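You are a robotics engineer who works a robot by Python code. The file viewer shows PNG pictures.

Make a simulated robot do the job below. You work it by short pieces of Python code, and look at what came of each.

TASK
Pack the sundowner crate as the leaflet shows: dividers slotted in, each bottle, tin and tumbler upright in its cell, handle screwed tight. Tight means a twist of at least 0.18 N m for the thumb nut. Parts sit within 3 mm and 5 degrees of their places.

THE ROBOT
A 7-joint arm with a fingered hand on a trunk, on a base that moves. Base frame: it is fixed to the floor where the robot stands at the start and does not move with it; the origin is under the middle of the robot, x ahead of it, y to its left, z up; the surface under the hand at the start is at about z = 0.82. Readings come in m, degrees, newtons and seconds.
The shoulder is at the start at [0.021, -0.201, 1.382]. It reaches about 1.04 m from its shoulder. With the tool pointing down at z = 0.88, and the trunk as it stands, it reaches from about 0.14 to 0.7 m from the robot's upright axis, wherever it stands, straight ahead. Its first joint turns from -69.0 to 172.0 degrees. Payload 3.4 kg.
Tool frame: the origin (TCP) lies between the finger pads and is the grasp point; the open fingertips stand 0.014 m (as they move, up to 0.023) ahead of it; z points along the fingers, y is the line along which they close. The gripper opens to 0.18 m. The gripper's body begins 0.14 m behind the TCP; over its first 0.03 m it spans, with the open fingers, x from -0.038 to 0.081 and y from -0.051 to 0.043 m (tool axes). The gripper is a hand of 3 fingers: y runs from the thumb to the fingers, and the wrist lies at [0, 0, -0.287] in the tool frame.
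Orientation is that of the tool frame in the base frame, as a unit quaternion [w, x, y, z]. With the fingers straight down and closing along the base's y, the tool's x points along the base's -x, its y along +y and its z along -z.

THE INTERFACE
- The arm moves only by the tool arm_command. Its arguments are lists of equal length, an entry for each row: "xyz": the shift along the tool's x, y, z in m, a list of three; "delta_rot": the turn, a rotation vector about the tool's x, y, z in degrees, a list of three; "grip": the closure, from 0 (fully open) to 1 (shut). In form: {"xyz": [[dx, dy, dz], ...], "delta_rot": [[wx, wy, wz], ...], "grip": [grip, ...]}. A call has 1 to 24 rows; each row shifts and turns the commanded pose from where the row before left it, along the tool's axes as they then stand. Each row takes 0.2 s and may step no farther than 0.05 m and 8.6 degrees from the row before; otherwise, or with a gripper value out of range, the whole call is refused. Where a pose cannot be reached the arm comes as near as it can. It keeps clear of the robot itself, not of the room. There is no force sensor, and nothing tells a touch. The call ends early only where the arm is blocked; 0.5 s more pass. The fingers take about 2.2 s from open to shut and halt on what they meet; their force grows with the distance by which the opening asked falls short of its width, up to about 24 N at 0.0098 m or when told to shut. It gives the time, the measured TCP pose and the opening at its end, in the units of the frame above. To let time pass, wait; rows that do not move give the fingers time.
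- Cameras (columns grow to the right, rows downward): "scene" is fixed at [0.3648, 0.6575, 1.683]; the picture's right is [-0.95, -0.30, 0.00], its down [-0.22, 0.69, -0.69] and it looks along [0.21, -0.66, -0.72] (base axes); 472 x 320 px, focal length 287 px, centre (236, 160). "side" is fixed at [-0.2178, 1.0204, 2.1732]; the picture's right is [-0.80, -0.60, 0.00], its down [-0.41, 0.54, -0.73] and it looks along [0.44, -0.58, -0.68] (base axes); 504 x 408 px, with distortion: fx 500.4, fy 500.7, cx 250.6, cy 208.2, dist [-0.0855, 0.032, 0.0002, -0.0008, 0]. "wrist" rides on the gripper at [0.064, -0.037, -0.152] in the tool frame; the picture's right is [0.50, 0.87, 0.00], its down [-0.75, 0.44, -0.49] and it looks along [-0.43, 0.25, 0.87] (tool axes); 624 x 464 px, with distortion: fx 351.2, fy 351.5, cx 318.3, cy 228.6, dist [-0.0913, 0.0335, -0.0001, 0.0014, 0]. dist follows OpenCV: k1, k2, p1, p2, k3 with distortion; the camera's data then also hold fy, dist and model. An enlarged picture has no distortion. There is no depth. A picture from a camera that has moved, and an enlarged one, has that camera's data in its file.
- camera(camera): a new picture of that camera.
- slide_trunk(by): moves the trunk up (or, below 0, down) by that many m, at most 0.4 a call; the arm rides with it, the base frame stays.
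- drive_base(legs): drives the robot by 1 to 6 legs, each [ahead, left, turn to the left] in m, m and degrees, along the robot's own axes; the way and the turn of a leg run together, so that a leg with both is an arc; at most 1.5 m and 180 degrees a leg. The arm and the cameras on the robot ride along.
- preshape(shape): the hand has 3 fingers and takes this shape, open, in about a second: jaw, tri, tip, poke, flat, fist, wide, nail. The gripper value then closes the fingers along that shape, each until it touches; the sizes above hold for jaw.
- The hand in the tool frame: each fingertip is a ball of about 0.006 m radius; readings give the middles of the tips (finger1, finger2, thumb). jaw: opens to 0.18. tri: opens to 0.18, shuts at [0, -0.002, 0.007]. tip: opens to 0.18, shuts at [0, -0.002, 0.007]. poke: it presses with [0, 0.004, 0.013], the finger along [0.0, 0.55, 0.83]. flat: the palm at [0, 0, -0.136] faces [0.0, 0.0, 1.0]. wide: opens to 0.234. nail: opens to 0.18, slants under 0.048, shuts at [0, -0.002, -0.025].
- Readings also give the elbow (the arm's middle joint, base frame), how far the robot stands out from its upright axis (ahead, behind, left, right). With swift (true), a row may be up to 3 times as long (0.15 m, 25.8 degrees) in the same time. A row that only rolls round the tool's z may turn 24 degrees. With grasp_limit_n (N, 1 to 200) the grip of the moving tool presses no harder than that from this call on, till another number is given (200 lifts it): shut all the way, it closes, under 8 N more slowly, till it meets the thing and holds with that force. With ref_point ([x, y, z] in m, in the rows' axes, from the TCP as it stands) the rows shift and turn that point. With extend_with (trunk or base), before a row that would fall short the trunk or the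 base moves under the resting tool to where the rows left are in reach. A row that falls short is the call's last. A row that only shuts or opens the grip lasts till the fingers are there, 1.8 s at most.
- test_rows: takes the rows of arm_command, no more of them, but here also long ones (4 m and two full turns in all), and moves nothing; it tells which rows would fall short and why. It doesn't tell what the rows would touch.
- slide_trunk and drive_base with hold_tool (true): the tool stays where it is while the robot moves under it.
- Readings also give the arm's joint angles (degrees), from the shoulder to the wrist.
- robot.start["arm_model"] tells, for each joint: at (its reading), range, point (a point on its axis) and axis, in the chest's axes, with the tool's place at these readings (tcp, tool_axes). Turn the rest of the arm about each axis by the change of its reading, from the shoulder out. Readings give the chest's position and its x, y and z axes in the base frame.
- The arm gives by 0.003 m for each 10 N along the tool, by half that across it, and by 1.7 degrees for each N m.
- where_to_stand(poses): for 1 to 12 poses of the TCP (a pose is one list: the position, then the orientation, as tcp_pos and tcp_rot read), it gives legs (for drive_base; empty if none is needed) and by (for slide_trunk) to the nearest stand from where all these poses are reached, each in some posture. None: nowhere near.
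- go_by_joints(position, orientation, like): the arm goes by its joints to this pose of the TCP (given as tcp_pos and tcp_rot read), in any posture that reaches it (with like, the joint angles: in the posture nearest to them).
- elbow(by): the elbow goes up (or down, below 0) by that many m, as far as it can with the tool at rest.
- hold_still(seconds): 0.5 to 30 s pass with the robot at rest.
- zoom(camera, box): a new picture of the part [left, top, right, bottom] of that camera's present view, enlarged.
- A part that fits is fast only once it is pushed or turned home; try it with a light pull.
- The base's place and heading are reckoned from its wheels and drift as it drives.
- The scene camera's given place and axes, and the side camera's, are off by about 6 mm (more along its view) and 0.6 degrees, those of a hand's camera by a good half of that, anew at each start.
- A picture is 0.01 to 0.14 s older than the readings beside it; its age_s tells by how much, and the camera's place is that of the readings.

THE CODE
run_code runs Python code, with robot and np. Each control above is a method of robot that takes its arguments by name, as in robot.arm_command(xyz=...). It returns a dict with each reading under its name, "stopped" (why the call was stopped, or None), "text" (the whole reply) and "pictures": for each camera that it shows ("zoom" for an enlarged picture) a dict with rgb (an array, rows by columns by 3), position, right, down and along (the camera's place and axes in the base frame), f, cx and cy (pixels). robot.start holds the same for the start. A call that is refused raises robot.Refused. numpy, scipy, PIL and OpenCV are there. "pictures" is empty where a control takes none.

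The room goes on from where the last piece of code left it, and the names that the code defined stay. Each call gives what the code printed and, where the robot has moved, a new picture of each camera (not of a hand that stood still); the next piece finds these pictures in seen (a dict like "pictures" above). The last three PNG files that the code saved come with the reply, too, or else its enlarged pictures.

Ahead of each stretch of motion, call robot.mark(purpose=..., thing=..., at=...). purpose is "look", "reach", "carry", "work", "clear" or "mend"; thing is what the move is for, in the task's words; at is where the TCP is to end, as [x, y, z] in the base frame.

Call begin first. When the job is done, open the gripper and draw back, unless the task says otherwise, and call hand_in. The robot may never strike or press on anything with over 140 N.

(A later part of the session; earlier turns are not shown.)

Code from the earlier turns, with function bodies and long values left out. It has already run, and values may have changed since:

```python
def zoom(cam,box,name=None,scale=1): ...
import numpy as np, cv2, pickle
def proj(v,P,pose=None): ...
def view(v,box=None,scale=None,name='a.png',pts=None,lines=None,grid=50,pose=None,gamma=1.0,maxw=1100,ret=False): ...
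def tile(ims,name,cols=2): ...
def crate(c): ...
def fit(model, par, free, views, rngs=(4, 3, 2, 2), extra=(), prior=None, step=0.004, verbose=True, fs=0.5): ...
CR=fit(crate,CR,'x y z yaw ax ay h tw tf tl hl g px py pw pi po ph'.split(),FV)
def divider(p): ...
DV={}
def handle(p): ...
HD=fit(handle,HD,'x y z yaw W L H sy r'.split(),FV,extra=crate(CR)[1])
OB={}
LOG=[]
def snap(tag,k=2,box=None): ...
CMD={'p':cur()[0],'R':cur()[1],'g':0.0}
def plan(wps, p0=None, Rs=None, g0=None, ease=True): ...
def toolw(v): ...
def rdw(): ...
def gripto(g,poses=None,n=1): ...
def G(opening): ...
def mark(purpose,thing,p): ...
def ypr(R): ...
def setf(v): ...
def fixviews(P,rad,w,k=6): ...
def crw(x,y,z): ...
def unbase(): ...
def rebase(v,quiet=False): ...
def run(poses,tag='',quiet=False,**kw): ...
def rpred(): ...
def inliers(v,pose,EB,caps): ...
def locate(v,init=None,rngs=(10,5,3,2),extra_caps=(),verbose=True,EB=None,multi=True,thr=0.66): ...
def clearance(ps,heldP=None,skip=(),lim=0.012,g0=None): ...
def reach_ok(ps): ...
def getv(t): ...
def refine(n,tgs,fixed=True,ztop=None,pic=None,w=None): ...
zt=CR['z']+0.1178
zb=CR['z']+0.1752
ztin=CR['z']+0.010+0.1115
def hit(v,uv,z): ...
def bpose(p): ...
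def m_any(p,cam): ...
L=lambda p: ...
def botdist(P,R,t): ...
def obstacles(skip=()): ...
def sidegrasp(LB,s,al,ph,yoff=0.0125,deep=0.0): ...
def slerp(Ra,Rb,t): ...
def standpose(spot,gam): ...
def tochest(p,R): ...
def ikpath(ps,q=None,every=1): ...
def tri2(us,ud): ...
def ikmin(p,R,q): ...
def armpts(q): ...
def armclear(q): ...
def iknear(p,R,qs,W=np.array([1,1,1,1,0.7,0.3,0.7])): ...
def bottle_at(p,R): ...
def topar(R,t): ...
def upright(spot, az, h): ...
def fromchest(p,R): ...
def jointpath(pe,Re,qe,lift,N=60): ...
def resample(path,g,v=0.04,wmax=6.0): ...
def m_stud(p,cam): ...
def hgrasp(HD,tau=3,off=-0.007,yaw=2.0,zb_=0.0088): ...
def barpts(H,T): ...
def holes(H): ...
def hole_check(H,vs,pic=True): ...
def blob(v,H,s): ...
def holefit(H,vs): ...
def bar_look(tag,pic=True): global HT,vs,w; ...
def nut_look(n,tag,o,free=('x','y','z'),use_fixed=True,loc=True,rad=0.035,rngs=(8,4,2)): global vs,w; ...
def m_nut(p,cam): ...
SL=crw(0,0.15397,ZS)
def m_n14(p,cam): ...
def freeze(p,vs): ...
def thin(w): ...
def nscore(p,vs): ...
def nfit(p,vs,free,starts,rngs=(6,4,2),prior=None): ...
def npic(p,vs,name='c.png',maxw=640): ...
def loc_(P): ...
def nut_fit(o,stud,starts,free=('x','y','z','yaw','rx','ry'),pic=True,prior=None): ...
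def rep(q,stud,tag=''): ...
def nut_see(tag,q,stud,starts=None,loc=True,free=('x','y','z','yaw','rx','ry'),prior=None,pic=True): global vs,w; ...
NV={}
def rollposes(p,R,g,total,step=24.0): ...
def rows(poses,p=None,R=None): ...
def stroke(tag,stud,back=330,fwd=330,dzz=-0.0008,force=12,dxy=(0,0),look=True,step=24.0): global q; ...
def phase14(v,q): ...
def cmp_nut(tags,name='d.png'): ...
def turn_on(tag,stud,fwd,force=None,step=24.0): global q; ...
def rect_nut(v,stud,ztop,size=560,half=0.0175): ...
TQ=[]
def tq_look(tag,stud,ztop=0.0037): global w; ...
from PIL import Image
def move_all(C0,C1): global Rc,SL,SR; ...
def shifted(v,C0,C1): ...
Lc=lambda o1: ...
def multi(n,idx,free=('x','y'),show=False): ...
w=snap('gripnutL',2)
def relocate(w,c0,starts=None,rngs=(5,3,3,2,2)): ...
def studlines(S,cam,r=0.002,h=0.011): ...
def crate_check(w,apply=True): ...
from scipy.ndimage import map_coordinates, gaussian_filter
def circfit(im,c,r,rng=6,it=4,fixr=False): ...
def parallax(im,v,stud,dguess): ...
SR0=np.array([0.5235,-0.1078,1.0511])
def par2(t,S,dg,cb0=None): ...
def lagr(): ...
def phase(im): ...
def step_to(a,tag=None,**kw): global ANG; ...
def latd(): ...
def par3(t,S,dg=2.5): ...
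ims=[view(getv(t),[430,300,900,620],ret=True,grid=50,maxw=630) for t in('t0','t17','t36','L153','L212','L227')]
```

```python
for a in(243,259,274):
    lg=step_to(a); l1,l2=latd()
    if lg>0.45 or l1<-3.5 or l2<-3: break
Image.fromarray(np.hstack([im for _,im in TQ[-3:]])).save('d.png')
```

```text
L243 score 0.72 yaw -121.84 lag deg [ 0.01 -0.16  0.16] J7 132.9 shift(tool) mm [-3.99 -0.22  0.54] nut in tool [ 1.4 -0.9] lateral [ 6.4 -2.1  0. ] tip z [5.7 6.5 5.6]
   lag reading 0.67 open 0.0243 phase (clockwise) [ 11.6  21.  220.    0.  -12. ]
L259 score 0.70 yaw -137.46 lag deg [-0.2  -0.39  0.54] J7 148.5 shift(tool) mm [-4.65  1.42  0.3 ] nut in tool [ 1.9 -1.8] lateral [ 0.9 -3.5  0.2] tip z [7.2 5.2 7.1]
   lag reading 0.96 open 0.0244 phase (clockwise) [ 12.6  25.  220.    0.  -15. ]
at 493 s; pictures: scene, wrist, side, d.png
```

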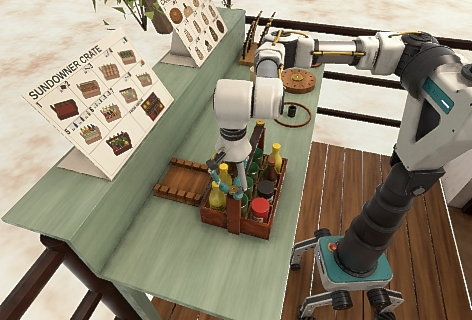

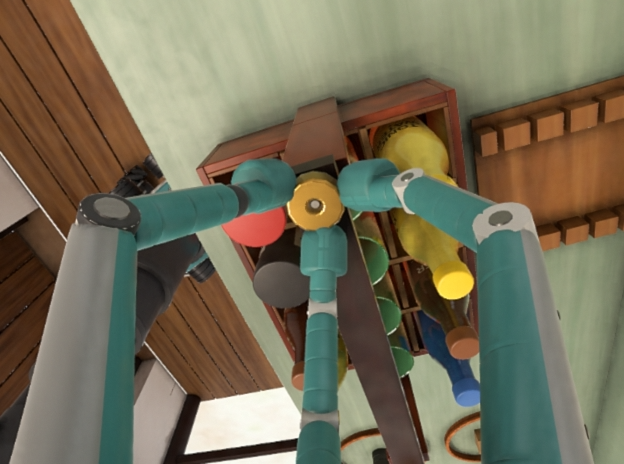

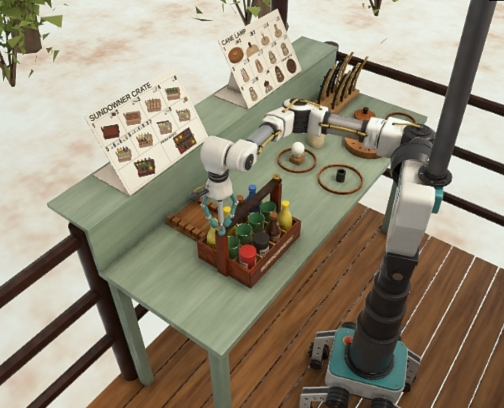

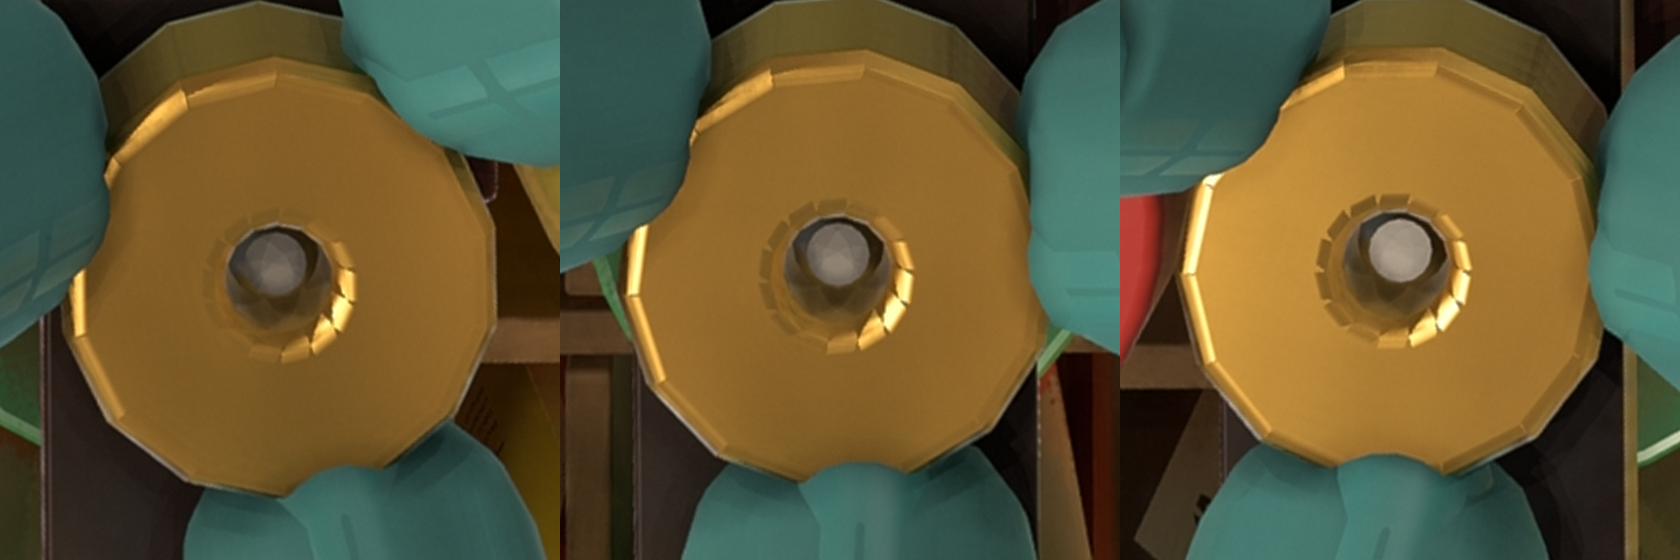

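```python
unbase(); p0=CMD['p'].copy(); R0_=CMD['R'].copy(); go=G(0.040)
ps=gripto(go)+rollposes(p0,R0_,go,-66); run(ps,'tightLback',quiet=True); RB=ps[-1][1]; ANG=0
tq_look('Lopen',SL); print('lag reading',lagr(),'phase',np.round(phase(TQ[-1][1]),1),'stud - tool mm',((SL-toolw(w)[0])*1000).round(2),ypr(toolw(w)[1]))
vv=crate_check(w)
Image.fromarray(np.hstack([im for _,im in TQ[-2:]])).save('d.png')
```

```text
Lopen score 0.68 yaw -72.2 lag deg [ 0.08 -0.3  -0.2 ] J7 83.2 shift(tool) mm [-1.87 -2.02 -1.1 ] nut in tool [ 1.1 -0.7] lateral [ 1.5 -0.2  0.5] tip z [7.  6.6 7.3]
lag reading 0.3 phase [ 14.9  24.  217.  -12.    9. ] stud - tool mm [-0.99  0.82 -5.6 ] (-72.2, [0.3, 0.08])
  crate moved mm/deg 0.03 0.02 -0.005 inliers 1738.8791490799408
at 495 s; pictures: scene, wrist, side, d.png
```

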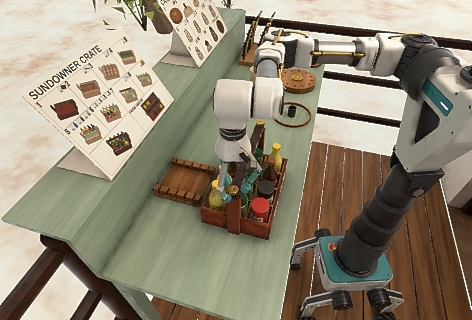

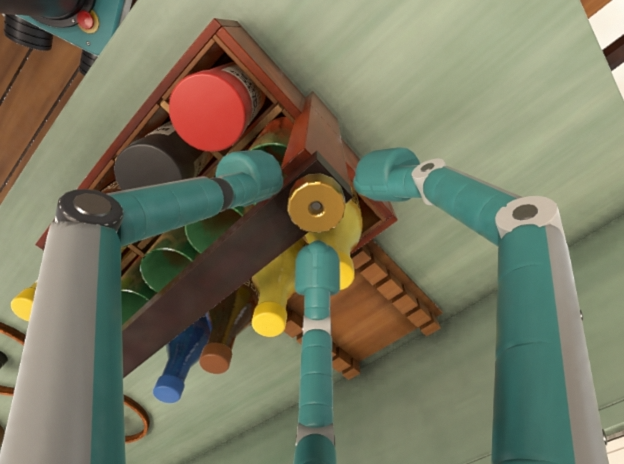

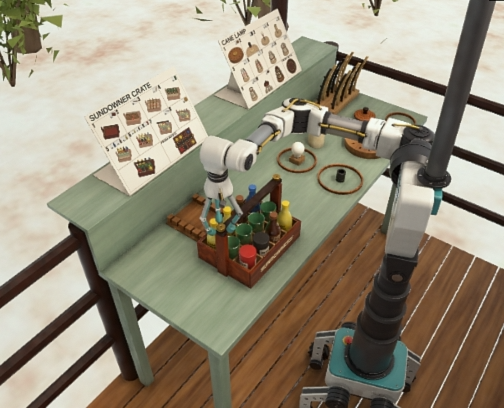

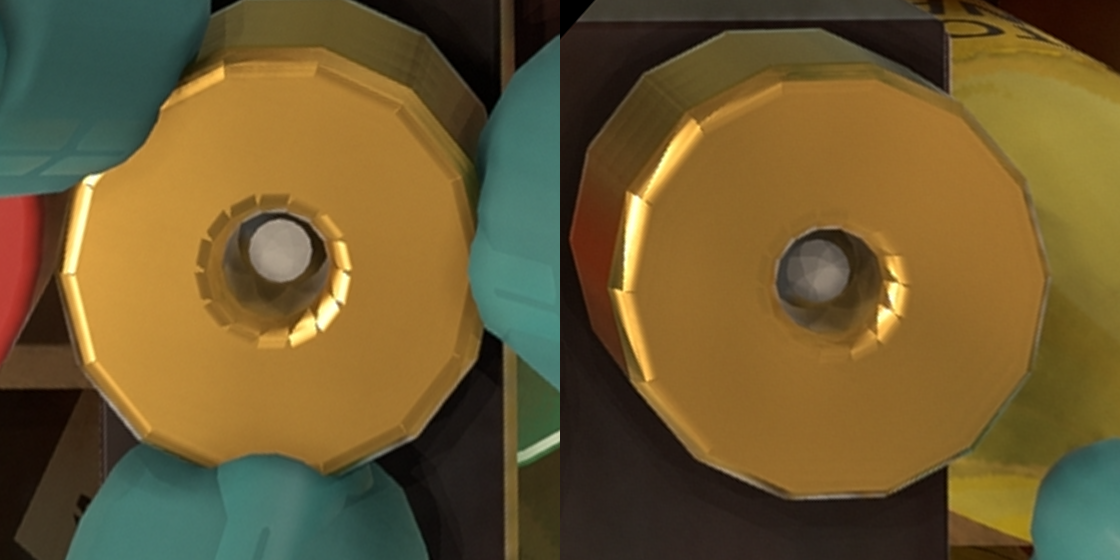

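```python
unbase(); p0=CMD['p']+np.array([-0.0014,0.0005,-0.0012]); RB=CMD['R'].copy(); ANG=0
r=run([(p0,RB,go),(p0,RB,1.0)],'gripL2',quiet=True,grasp_limit_n=20)
tq_look('Lc0',SL); print('   lag reading',lagr(),'phase',np.round(phase(TQ[-1][1]),1),'stud - tool mm',((SL-toolw(w)[0])*1000).round(2))
lg=step_to(16)
Image.fromarray(np.hstack([im for _,im in TQ[-3:]])).save('d.png')
```

```text
Lc0 score 0.67 yaw -72.32 lag deg [ 0.03 -0.23 -0.32] J7 83.6 shift(tool) mm [-0.79 -2.31  0.24] nut in tool [-0.9  0.8] lateral [-1.  -0.4 -0.2] tip z [7.4 7.8 4.9]
   lag reading 0.23 phase [ 14.  23. 214.  -9.   6.] stud - tool mm [ 1.02 -0.62 -3.06]
L16 score 0.65 yaw -87.84 lag deg [ 0.08 -0.29  0.16] J7 99.3 shift(tool) mm [-1.72 -2.53  0.58] nut in tool [-0.3  1.5] lateral [-4.8 -4.4 -0.1] tip z [6.2 5.3 5.6]
   lag reading 0.59 open 0.0249 phase (clockwise) [ 14.   0. 214. -12.  -3.]
at 498 s; pictures: scene, wrist, side, d.png
```

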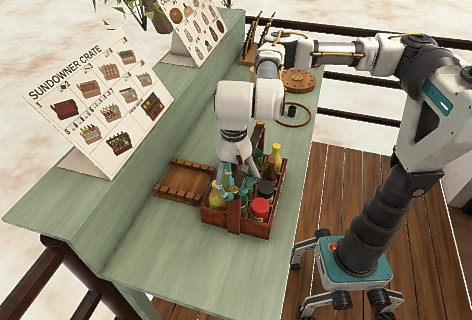

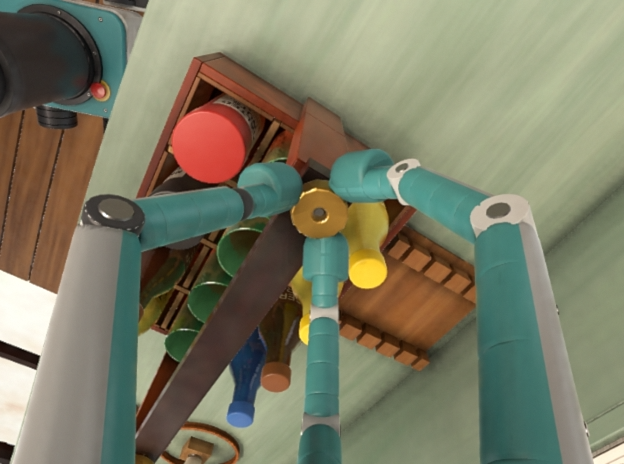

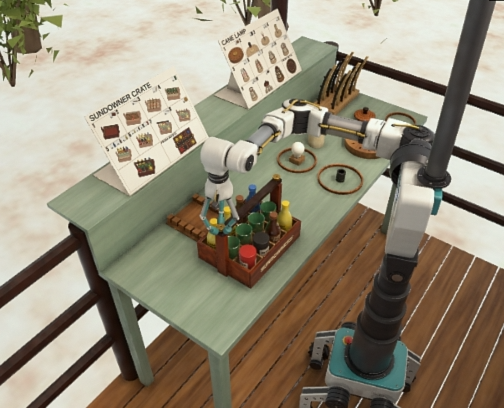

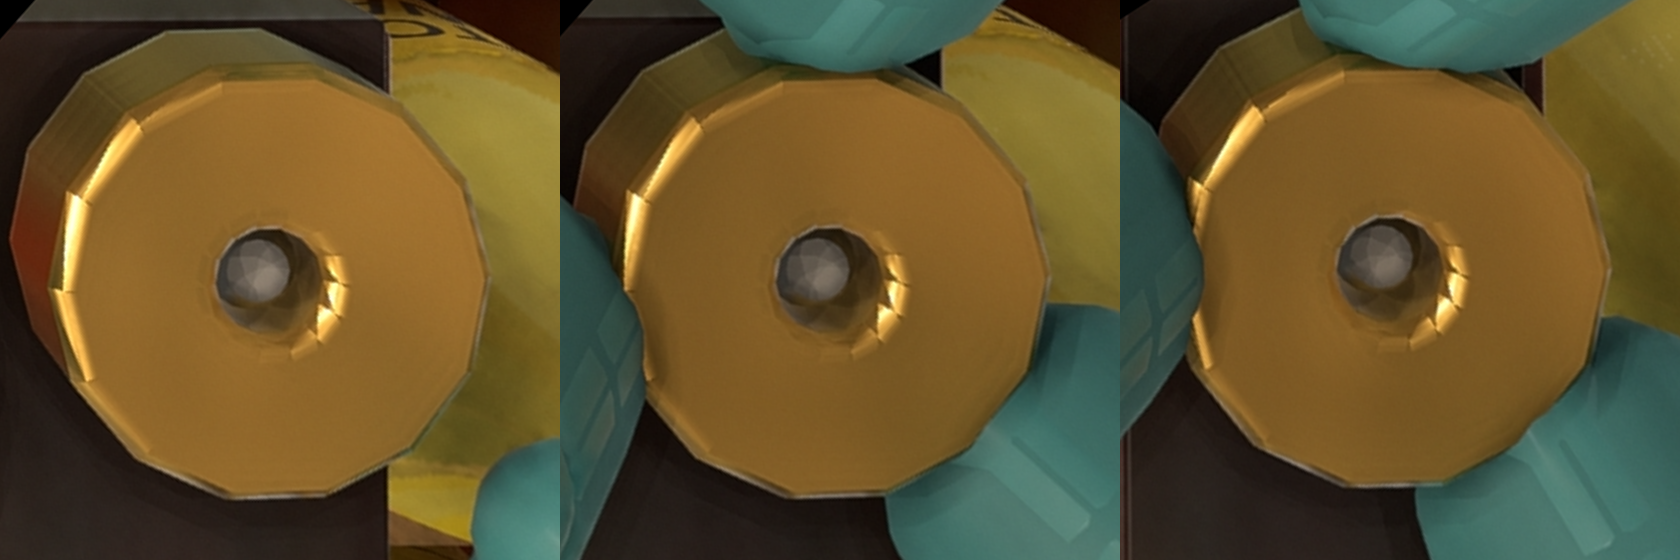

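```python
lg=step_to(24)
Image.fromarray(np.hstack([im for _,im in TQ[-3:]])).save('d.png')
```

```text
L24 score 0.71 yaw -95.67 lag deg [ 0.37 -0.45  0.33] J7 107.0 shift(tool) mm [-1.78 -1.97 -0.49] nut in tool [-0.4  1.2] lateral [-3.3 -2.6 -0.1] tip z [6.6 5.2 5.6]
   lag reading 0.89 open 0.025 phase (clockwise) [ 13.5  10.  217.   -9.    9. ]
at 499 s; pictures: scene, wrist, side, d.png
```

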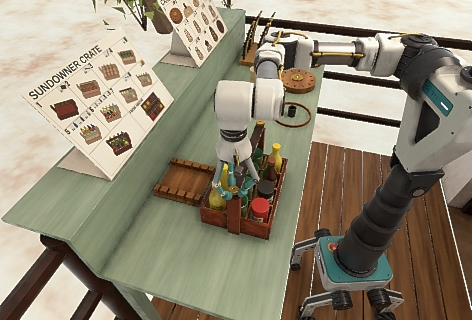

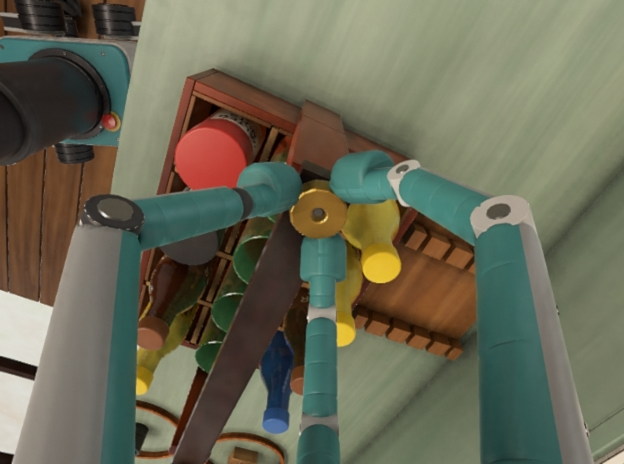

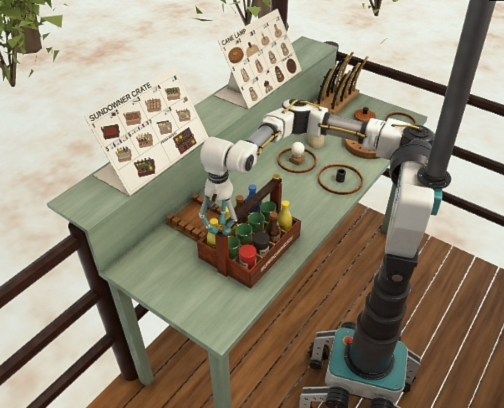

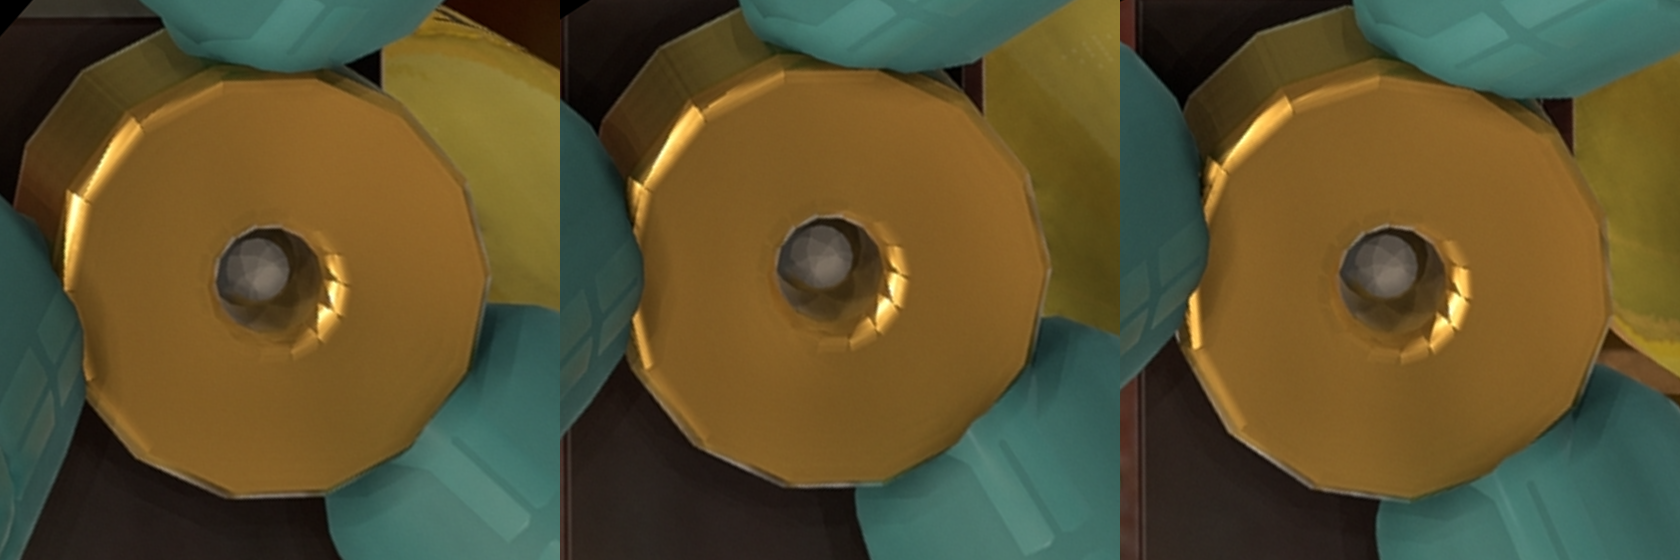

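```python
def state():
    p,R=toolw(w); n_=R.T@(SL-p)*1000; tp=np.array(LOG[-1][1]['fingertips'])*1000; return n_[:2],tp[:,2],latd()
for a in(32,40):
    lg=step_to(a); n_,tz,ll=state()
    if np.hypot(*n_)>2.5 or tz.min()<4.3 or np.abs(ll).max()>6.5: break
Image.fromarray(np.hstack([im for _,im in TQ[-3:]])).save('d.png')
```

```text
L32 score 0.67 yaw -103.05 lag deg [-0.04 -0.31  0.95] J7 115.3 shift(tool) mm [-4.59 -9.47 -1.12] nut in tool [2.2 9.1] lateral [11.2 15.4 -0.5] tip z [-5.7 -0.2  4.4]
   lag reading 0.6 open 0.0137 phase (clockwise) [  7.5  16.  220.  -12.  -12. ]
at 500 s; pictures: scene, wrist, side, d.png
```

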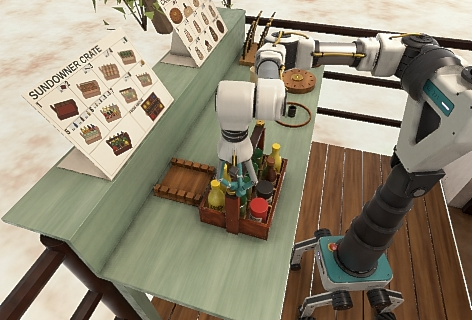

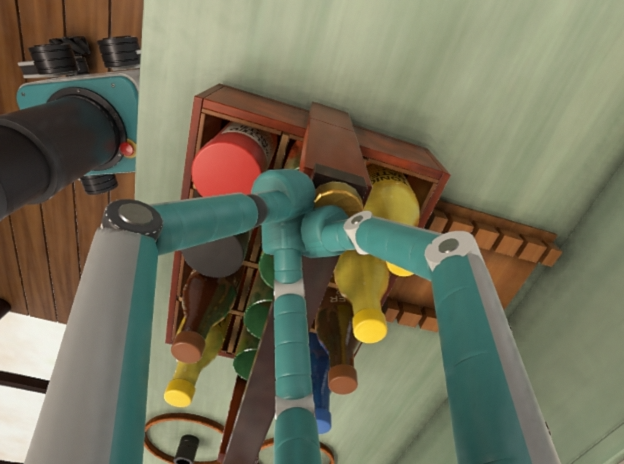

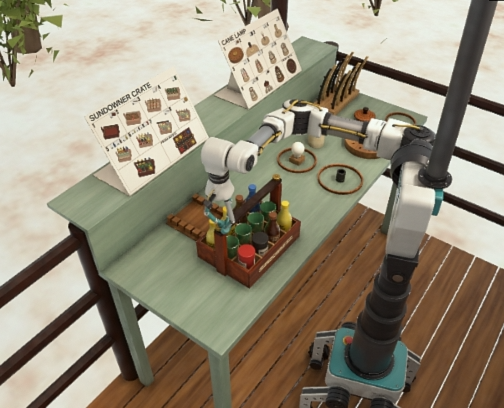

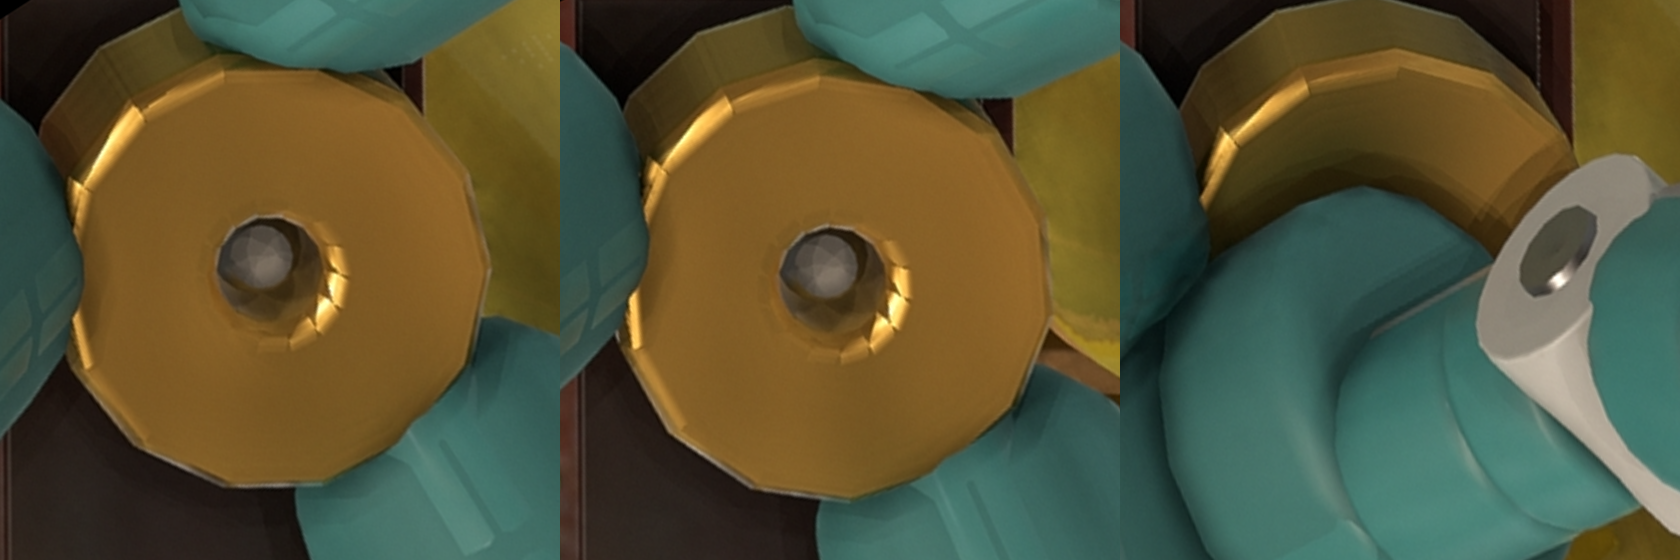

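```python
mark('mend','left thumb nut',CMD['p'])
r=run(gripto(G(0.055)),'openL2')
print(LOG[-1][1]['robot x, y, heading'],LOG[-1][1]['chest position'])
w=snap('Lopen2',2); w['pose']=rpred(); setf(w)
CRp=dict(CR)
vv=fixviews(crw(0,0,0.06),0.19,w); oth=[b for n in DV for b in divider(DV[n])[1]]+handle(HD)[1]; res=[]
for dx,dy,dw in[(0,0,0),(0.003,0,-1),(-0.003,0,1),(0.003,0,1),(-0.003,0,-1),(0,0.003,0),(0,-0.003,0),(0.003,0.003,-1),(0.003,-0.003,-1),(0.005,0,-2)]:
    c2=fit(crate,{**CR,'x':CR['x']+dx,'y':CR['y']+dy,'yaw':CR['yaw']+dw},'x y yaw'.split(),[(v,v['pose'],v['caps']) for v in vv],extra=oth,verbose=False)
    EB=crate(c2); s=sum(inliers(v,v['pose'],(EB[0],EB[1]+oth),v['caps'])[0] for v in vv); res.append((s,c2))
res.sort(key=lambda x:-x[0])
for s,c2 in res[:5]: print(round(s),round((c2['x']-CR['x'])*1000,2),round((c2['y']-CR['y'])*1000,2),round(c2['yaw']-CR['yaw'],3))
```

```text
t 501.3 tcp(world) [0.5195 0.1968 1.0559] yaw/tilt (-104.35, [0.3, -0.2]) open 0.0547 stopped None
  q [90.8, 11.4, -80.2, 92.8, 89.7, -100.0, 115.4] tips [[0.0314, 0.0174, 0.0078], [-0.0306, 0.0168, 0.0079], [-0.0001, -0.0339, 0.0072]] chest z 1.2762
  rows 1 read-commanded mm [-2.24 -1.88  1.53] deg [-0.19 -0.3  -0.35]
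[0.0225, -0.0715, 20.2] [0.0325, -0.071, 1.2762]
1676 2.27 0.6 -0.793
1675 2.27 0.6 -0.793
1503 2.07 0.75 -0.683
1094 2.29 -2.72 -0.838
819 -2.61 0.6 -0.844
at 501 s; pictures: scene, wrist, side, 2792_zoom.png, 2793_zoom.png, 2794_zoom.png
```

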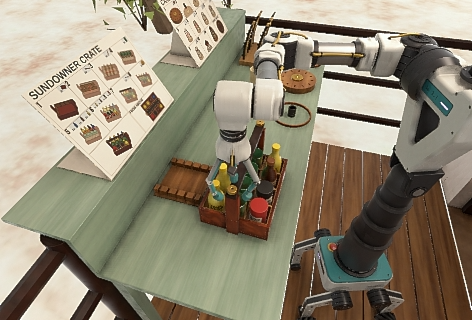

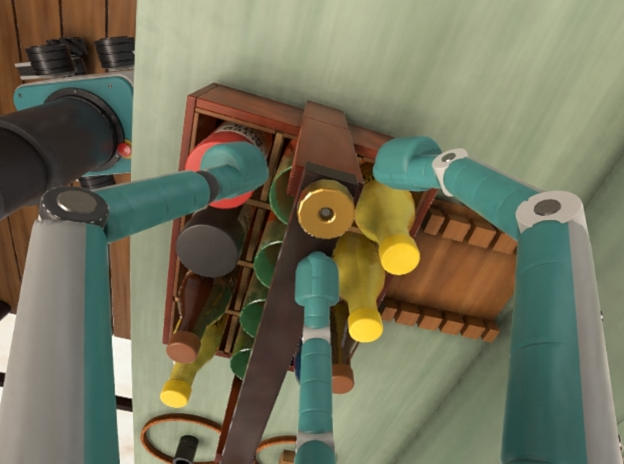

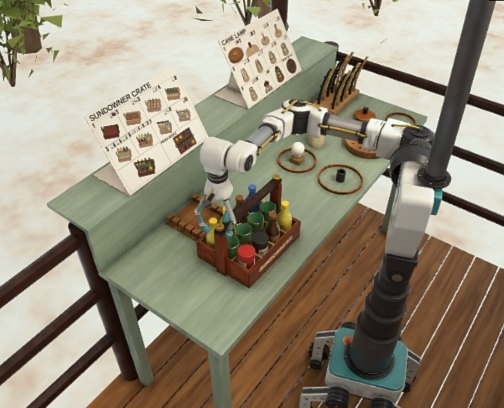

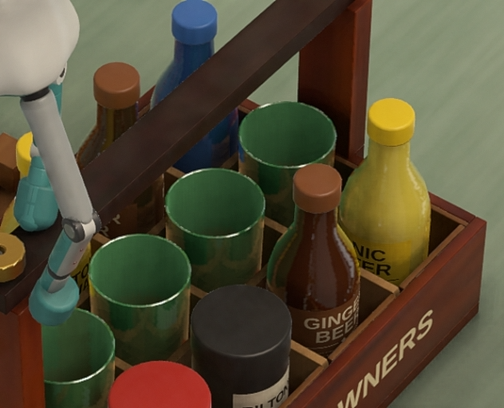

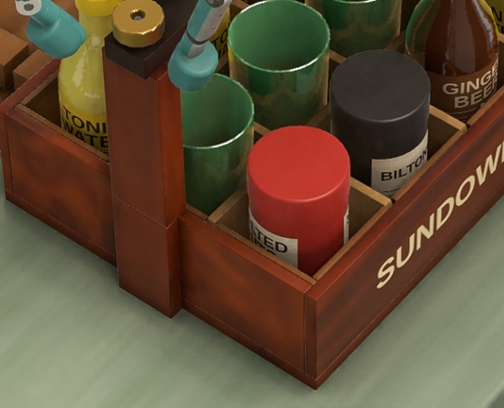

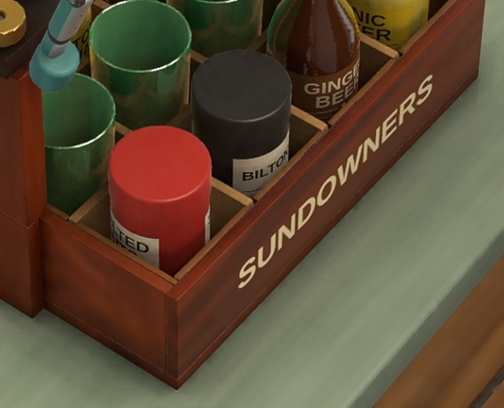

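```python
OB['nutL'].update(x=SL[0],y=SL[1],z=SL[2]+0.0037,held=False,on=True)
CR2=dict(CR); CR.update(res[0][1]); move_all(CR2,CR); vv=crate_check(w)
tq_look('Lopen2',SL); print('lag reading',lagr(),'phase',np.round(phase(TQ[-1][1]),1),'crate yaw change',CR['yaw']-CR2['yaw'],'stud - tool mm',((SL-toolw(w)[0])*1000).round(2))
def check_parts(tags,w):
    out={}
    for n in OB:
        if n.startswith('nut'): continue
        z_=zt if n.startswith('tum') else (ztin if n in('red','black') else zb)
        out[n]=refine(n,tags if not n.startswith('tum') else [],ztop=z_,w=w)
    return out
PO=check_parts(['Lopen2'],w)
Image.fromarray(np.hstack([im for _,im in TQ[-4:-2]+TQ[-1:]])).save('d.png')
```

```text
crate moved mm/deg 0.0 0.01 -0.004 inliers 1708.3150627133105
Lopen2 score 0.71 yaw -104.25 lag deg [ 0.09 -0.61 -0.25] J7 115.4 shift(tool) mm [-1.92 -0.71 -1.42] nut in tool [1.3 4.4] lateral [-0.6  0.8 -0.1] tip z [7.8 7.9 7.2]
lag reading 0.19 phase [ 15.2  15.  217.   -9.   12. ] crate yaw change -0.7929180178918875 stud - tool mm [ 4.61  0.2  -4.72]
tumA [ -0.8 -34.6 117.8] error [-1.1  1.4] 1.8 [('scene', [-0.8, -34.4]), ('side', [-0.8, -34.6])]
tumB [   0.3 -107.8  117.8] error [-0.   0.2] 0.2 [('scene', [0.2, -107.9]), ('side', [0.3, -107.8])]
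tumC [ -1.5 108.  117.8] error [-1.8 -0. ] 1.8 [('scene', [-1.5, 108.0]), ('side', [-1.5, 108.0])]
tumD [  0.2  35.7 117.8] error [-0.1 -0.3] 0.3 [('scene', [0.5, 35.6]), ('side', [0.2, 35.8])]
red [-71.  108.5 121.5] error [0.7 0.5] 0.8 [('scene', [-70.9, 108.1]), ('side', [-70.9, 108.3]), ('Lopen2', [-69.5, 111.1])]
black [-71.5  34.1 121.5] error [ 0.2 -1.9] 1.9 [('scene', [-71.7, 34.3]), ('side', [-71.5, 34.1]), ('Lopen2', [-70.6, 33.9])]
yelA [ 71.9  34.6 175.2] error [-0.4 -1.4] 1.4 [('scene', [71.0, 35.4]), ('side', [71.6, 36.5]), ('Lopen2', [71.9, 34.6])]
yelB [ -71.9 -108.3  175.2] error [-0.2 -0.3] 0.4 [('scene', [-71.9, -108.3]), ('side', [-71.9, -108.2]), ('Lopen2', [-72.4, -109.2])]
yelC [ 70.6 107.8 175.2] error [-1.7 -0.2] 1.8 [('scene', [69.9, 108.7]), ('side', [70.0, 108.8]), ('Lopen2', [70.5, 107.6])]
brA [-70.3 -37.7 175.2] error [ 1.4 -1.7] 2.2 [('scene', [-70.3, -37.1]), ('side', [-70.2, -37.9]), ('Lopen2', [-70.4, -38.4])]
brB [ 73.4 -36.5 175.2] error [ 1.1 -0.5] 1.2 [('scene', [73.1, -36.7]), ('side', [73.3, -36.4]), ('Lopen2', [73.8, -38.1])]
blue [  71.6 -108.9  175.2] error [-0.7 -0.9] 1.1 [('scene', [71.4, -109.1]), ('side', [71.6, -108.9]), ('Lopen2', [71.4, -109.1])]
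at 501 s; pictures: d.png
```

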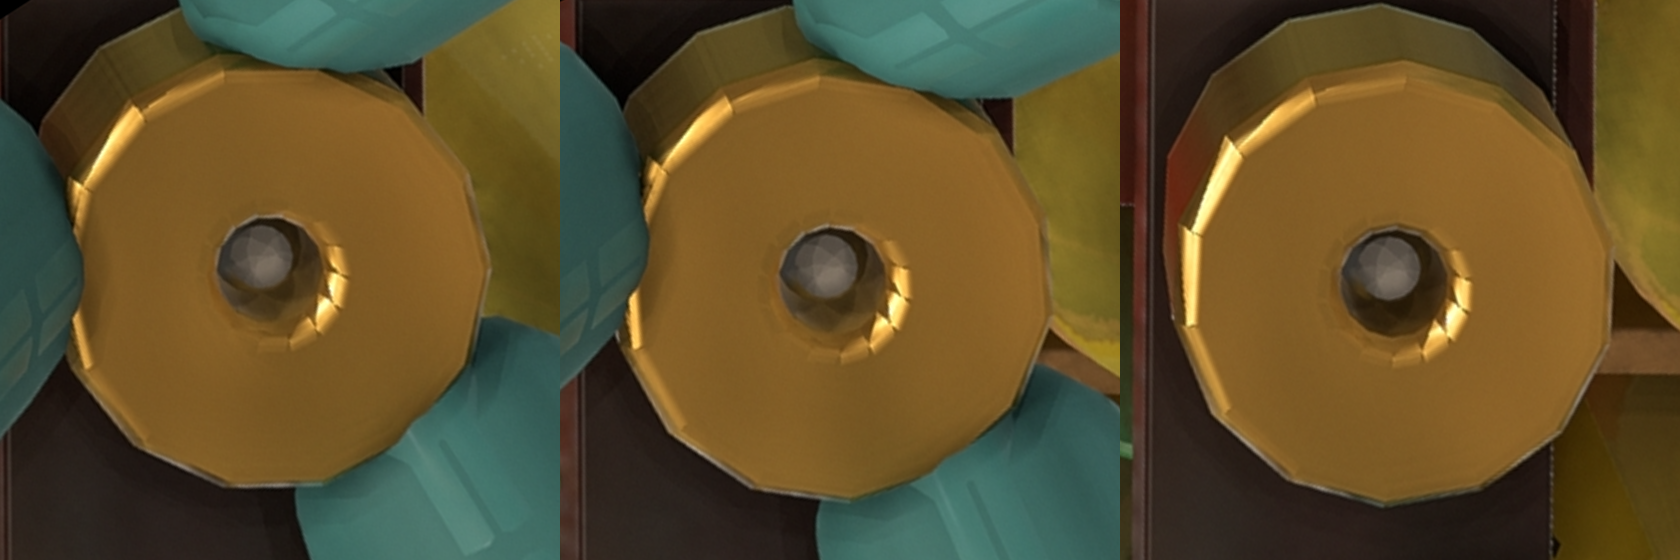

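```python
rebase(w); p0=CMD['p'].copy(); pe=np.array([0.40,0.13,1.20])
ps=plan([dict(p=p0+[0.002,0,0.04],v=0.014,b=0.02,g=G(0.06)),dict(p=pe,g=0.0,v=0.035)])
clearance(ps,lim=0.03); ok=reach_ok(ps); print(ok)
if ok:
    mark('clear','sundowner crate',pe); r=run(ps,'clear'); print(r['elbow'])
```

```text
tool (vision) [0.5205 0.197  1.0558] (-104.25, [0.61, 0.09]) minus commanded: mm [-1.15 -1.69  1.42] deg [ 0.09 -0.61 -0.25]
  rows 9 clearance mm (row): {'hand-post+1': (21.3, 0), 'hand-handle': (4.7, 0), 'hand-nutL': (10.3, 0)}
True
t 503.7 tcp(world) [0.396  0.1288 1.1988] yaw/tilt (-104.19, [0.39, -0.12]) open 0.142 stopped None
  q [110.3, 18.5, -76.7, 112.6, 114.2, -100.5, 132.4] tips [[0.0654, 0.0379, 0.0078], [-0.0655, 0.0382, 0.0083], [-0.0004, -0.0758, 0.0088]] chest z 1.2783
  rows 9 read-commanded mm [-5.17 -2.95  0.24] deg [-0.12 -0.39 -0.19]
[0.478, -0.2157, 1.4081]
at 504 s; pictures: scene, wrist, side
```

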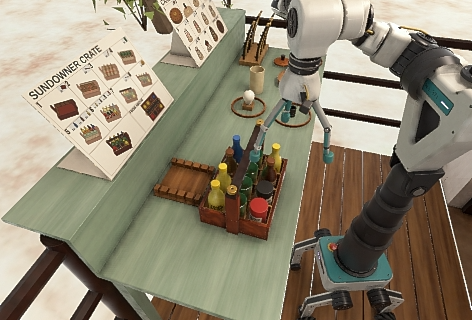

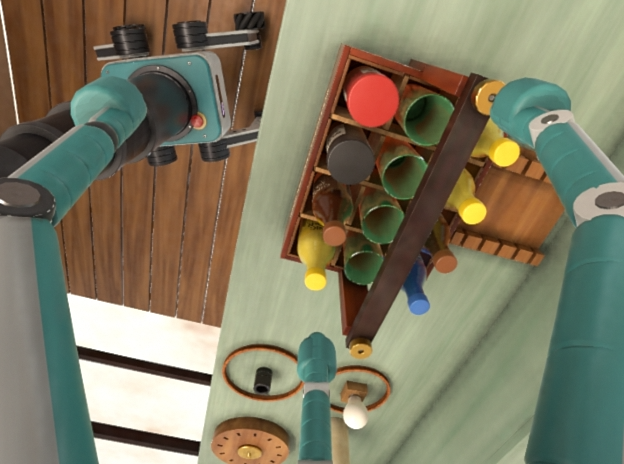

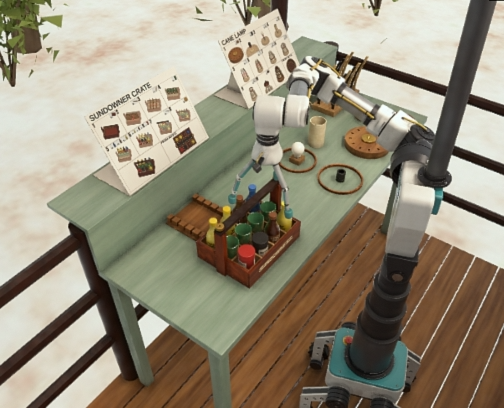

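```python
w=snap('final',3); locate(w,init=rpred(),rngs=(10,5,3,2),thr=0.68); print(ypr(toolw(w)[1]),(toolw(w)[0]-rdw()[0])*1000)
vv=crate_check(w)
PO={}
for n in OB:
    if n.startswith('nut'): continue
    z_=zt if n.startswith('tum') else (ztin if n in('red','black') else zb)
    PO[n]=refine(n,['final'],ztop=z_,w=w)
uv=proj(w,np.array([crw(0,0,0.1)]),w['pose'])[0]
view(w,[uv[0]-420,uv[1]-520,uv[0]+520,uv[1]+600],name='a.png',grid=0,gamma=0.8,maxw=1200)
z1=zoom('scene',[0,60,190,190]); Image.fromarray(cv2.resize(z1['rgb'],None,fx=3,fy=3,interpolation=cv2.INTER_CUBIC)).save('b.png')
z2=zoom('scene',[105,85,180,140]); z3=zoom('side',[165,115,210,160])
tile([cv2.resize(z2['rgb'],None,fx=2,fy=2,interpolation=cv2.INTER_CUBIC),cv2.resize(z3['rgb'],None,fx=1.8,fy=1.8,interpolation=cv2.INTER_CUBIC)],'d.png',2)
```

```text
wrist fit score 0.72 of 1562
(-104.22, [0.41, -0.06]) [ 2.4055 -0.0121 -0.9583]
  crate moved mm/deg -0.01 0.0 -0.01 inliers 1662.9740419299487
tumA [ -0.8 -34.5 117.8] error [-1.1  1.5] 1.9 [('scene', [-0.8, -34.6]), ('side', [-0.8, -34.6]), ('final', [-0.9, -34.4])]
tumB [   0.2 -107.6  117.8] error [-0.1  0.4] 0.4 [('scene', [0.2, -108.0]), ('side', [0.3, -107.8]), ('final', [0.2, -107.5])]
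tumC [ -1.5 107.8 117.8] error [-1.8 -0.2] 1.9 [('scene', [-1.5, 108.1]), ('side', [-1.6, 108.0]), ('final', [-1.6, 107.8])]
tumD [  0.2  35.8 117.8] error [-0.1 -0.2] 0.3 [('scene', [0.2, 35.7]), ('side', [0.2, 35.8]), ('final', [0.1, 35.8])]
red [-70.9 108.3 121.5] error [0.8 0.3] 0.8 [('scene', [-70.9, 108.2]), ('side', [-70.9, 108.3]), ('final', [-72.2, 109.6])]
black [-71.6  34.2 121.5] error [ 0.1 -1.8] 1.8 [('scene', [-71.7, 34.2]), ('side', [-71.4, 34.1]), ('final', [-71.6, 34.1])]
yelA [ 71.6  36.  175.2] error [-0.7 -0. ] 0.7 [('scene', [71.7, 35.8]), ('side', [71.6, 36.2]), ('final', [71.4, 36.0])]
yelB [ -71.9 -108.2  175.2] error [-0.2 -0.2] 0.3 [('scene', [-71.9, -108.3]), ('side', [-67.9, -114.9]), ('final', [-72.1, -107.9])]
yelC [ 70.1 108.6 175.2] error [-2.2  0.6] 2.3 [('scene', [70.1, 108.5]), ('side', [70.0, 108.8]), ('final', [69.9, 108.6])]
brA [-70.3 -37.8 175.2] error [ 1.4 -1.8] 2.3 [('scene', [-70.3, -38.1]), ('side', [-70.2, -37.9]), ('final', [-70.2, -37.7])]
brB [ 73.1 -36.4 175.2] error [ 0.8 -0.4] 0.9 [('scene', [73.4, -36.6]), ('side', [73.1, -36.7]), ('final', [73.1, -36.3])]
blue [  71.5 -108.9  175.2] error [-0.8 -0.9] 1.2 [('scene', [71.7, -109.0]), ('side', [71.6, -108.9]), ('final', [71.4, -108.9])]
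at 504 s; pictures: a.png, b.png, d.png
```

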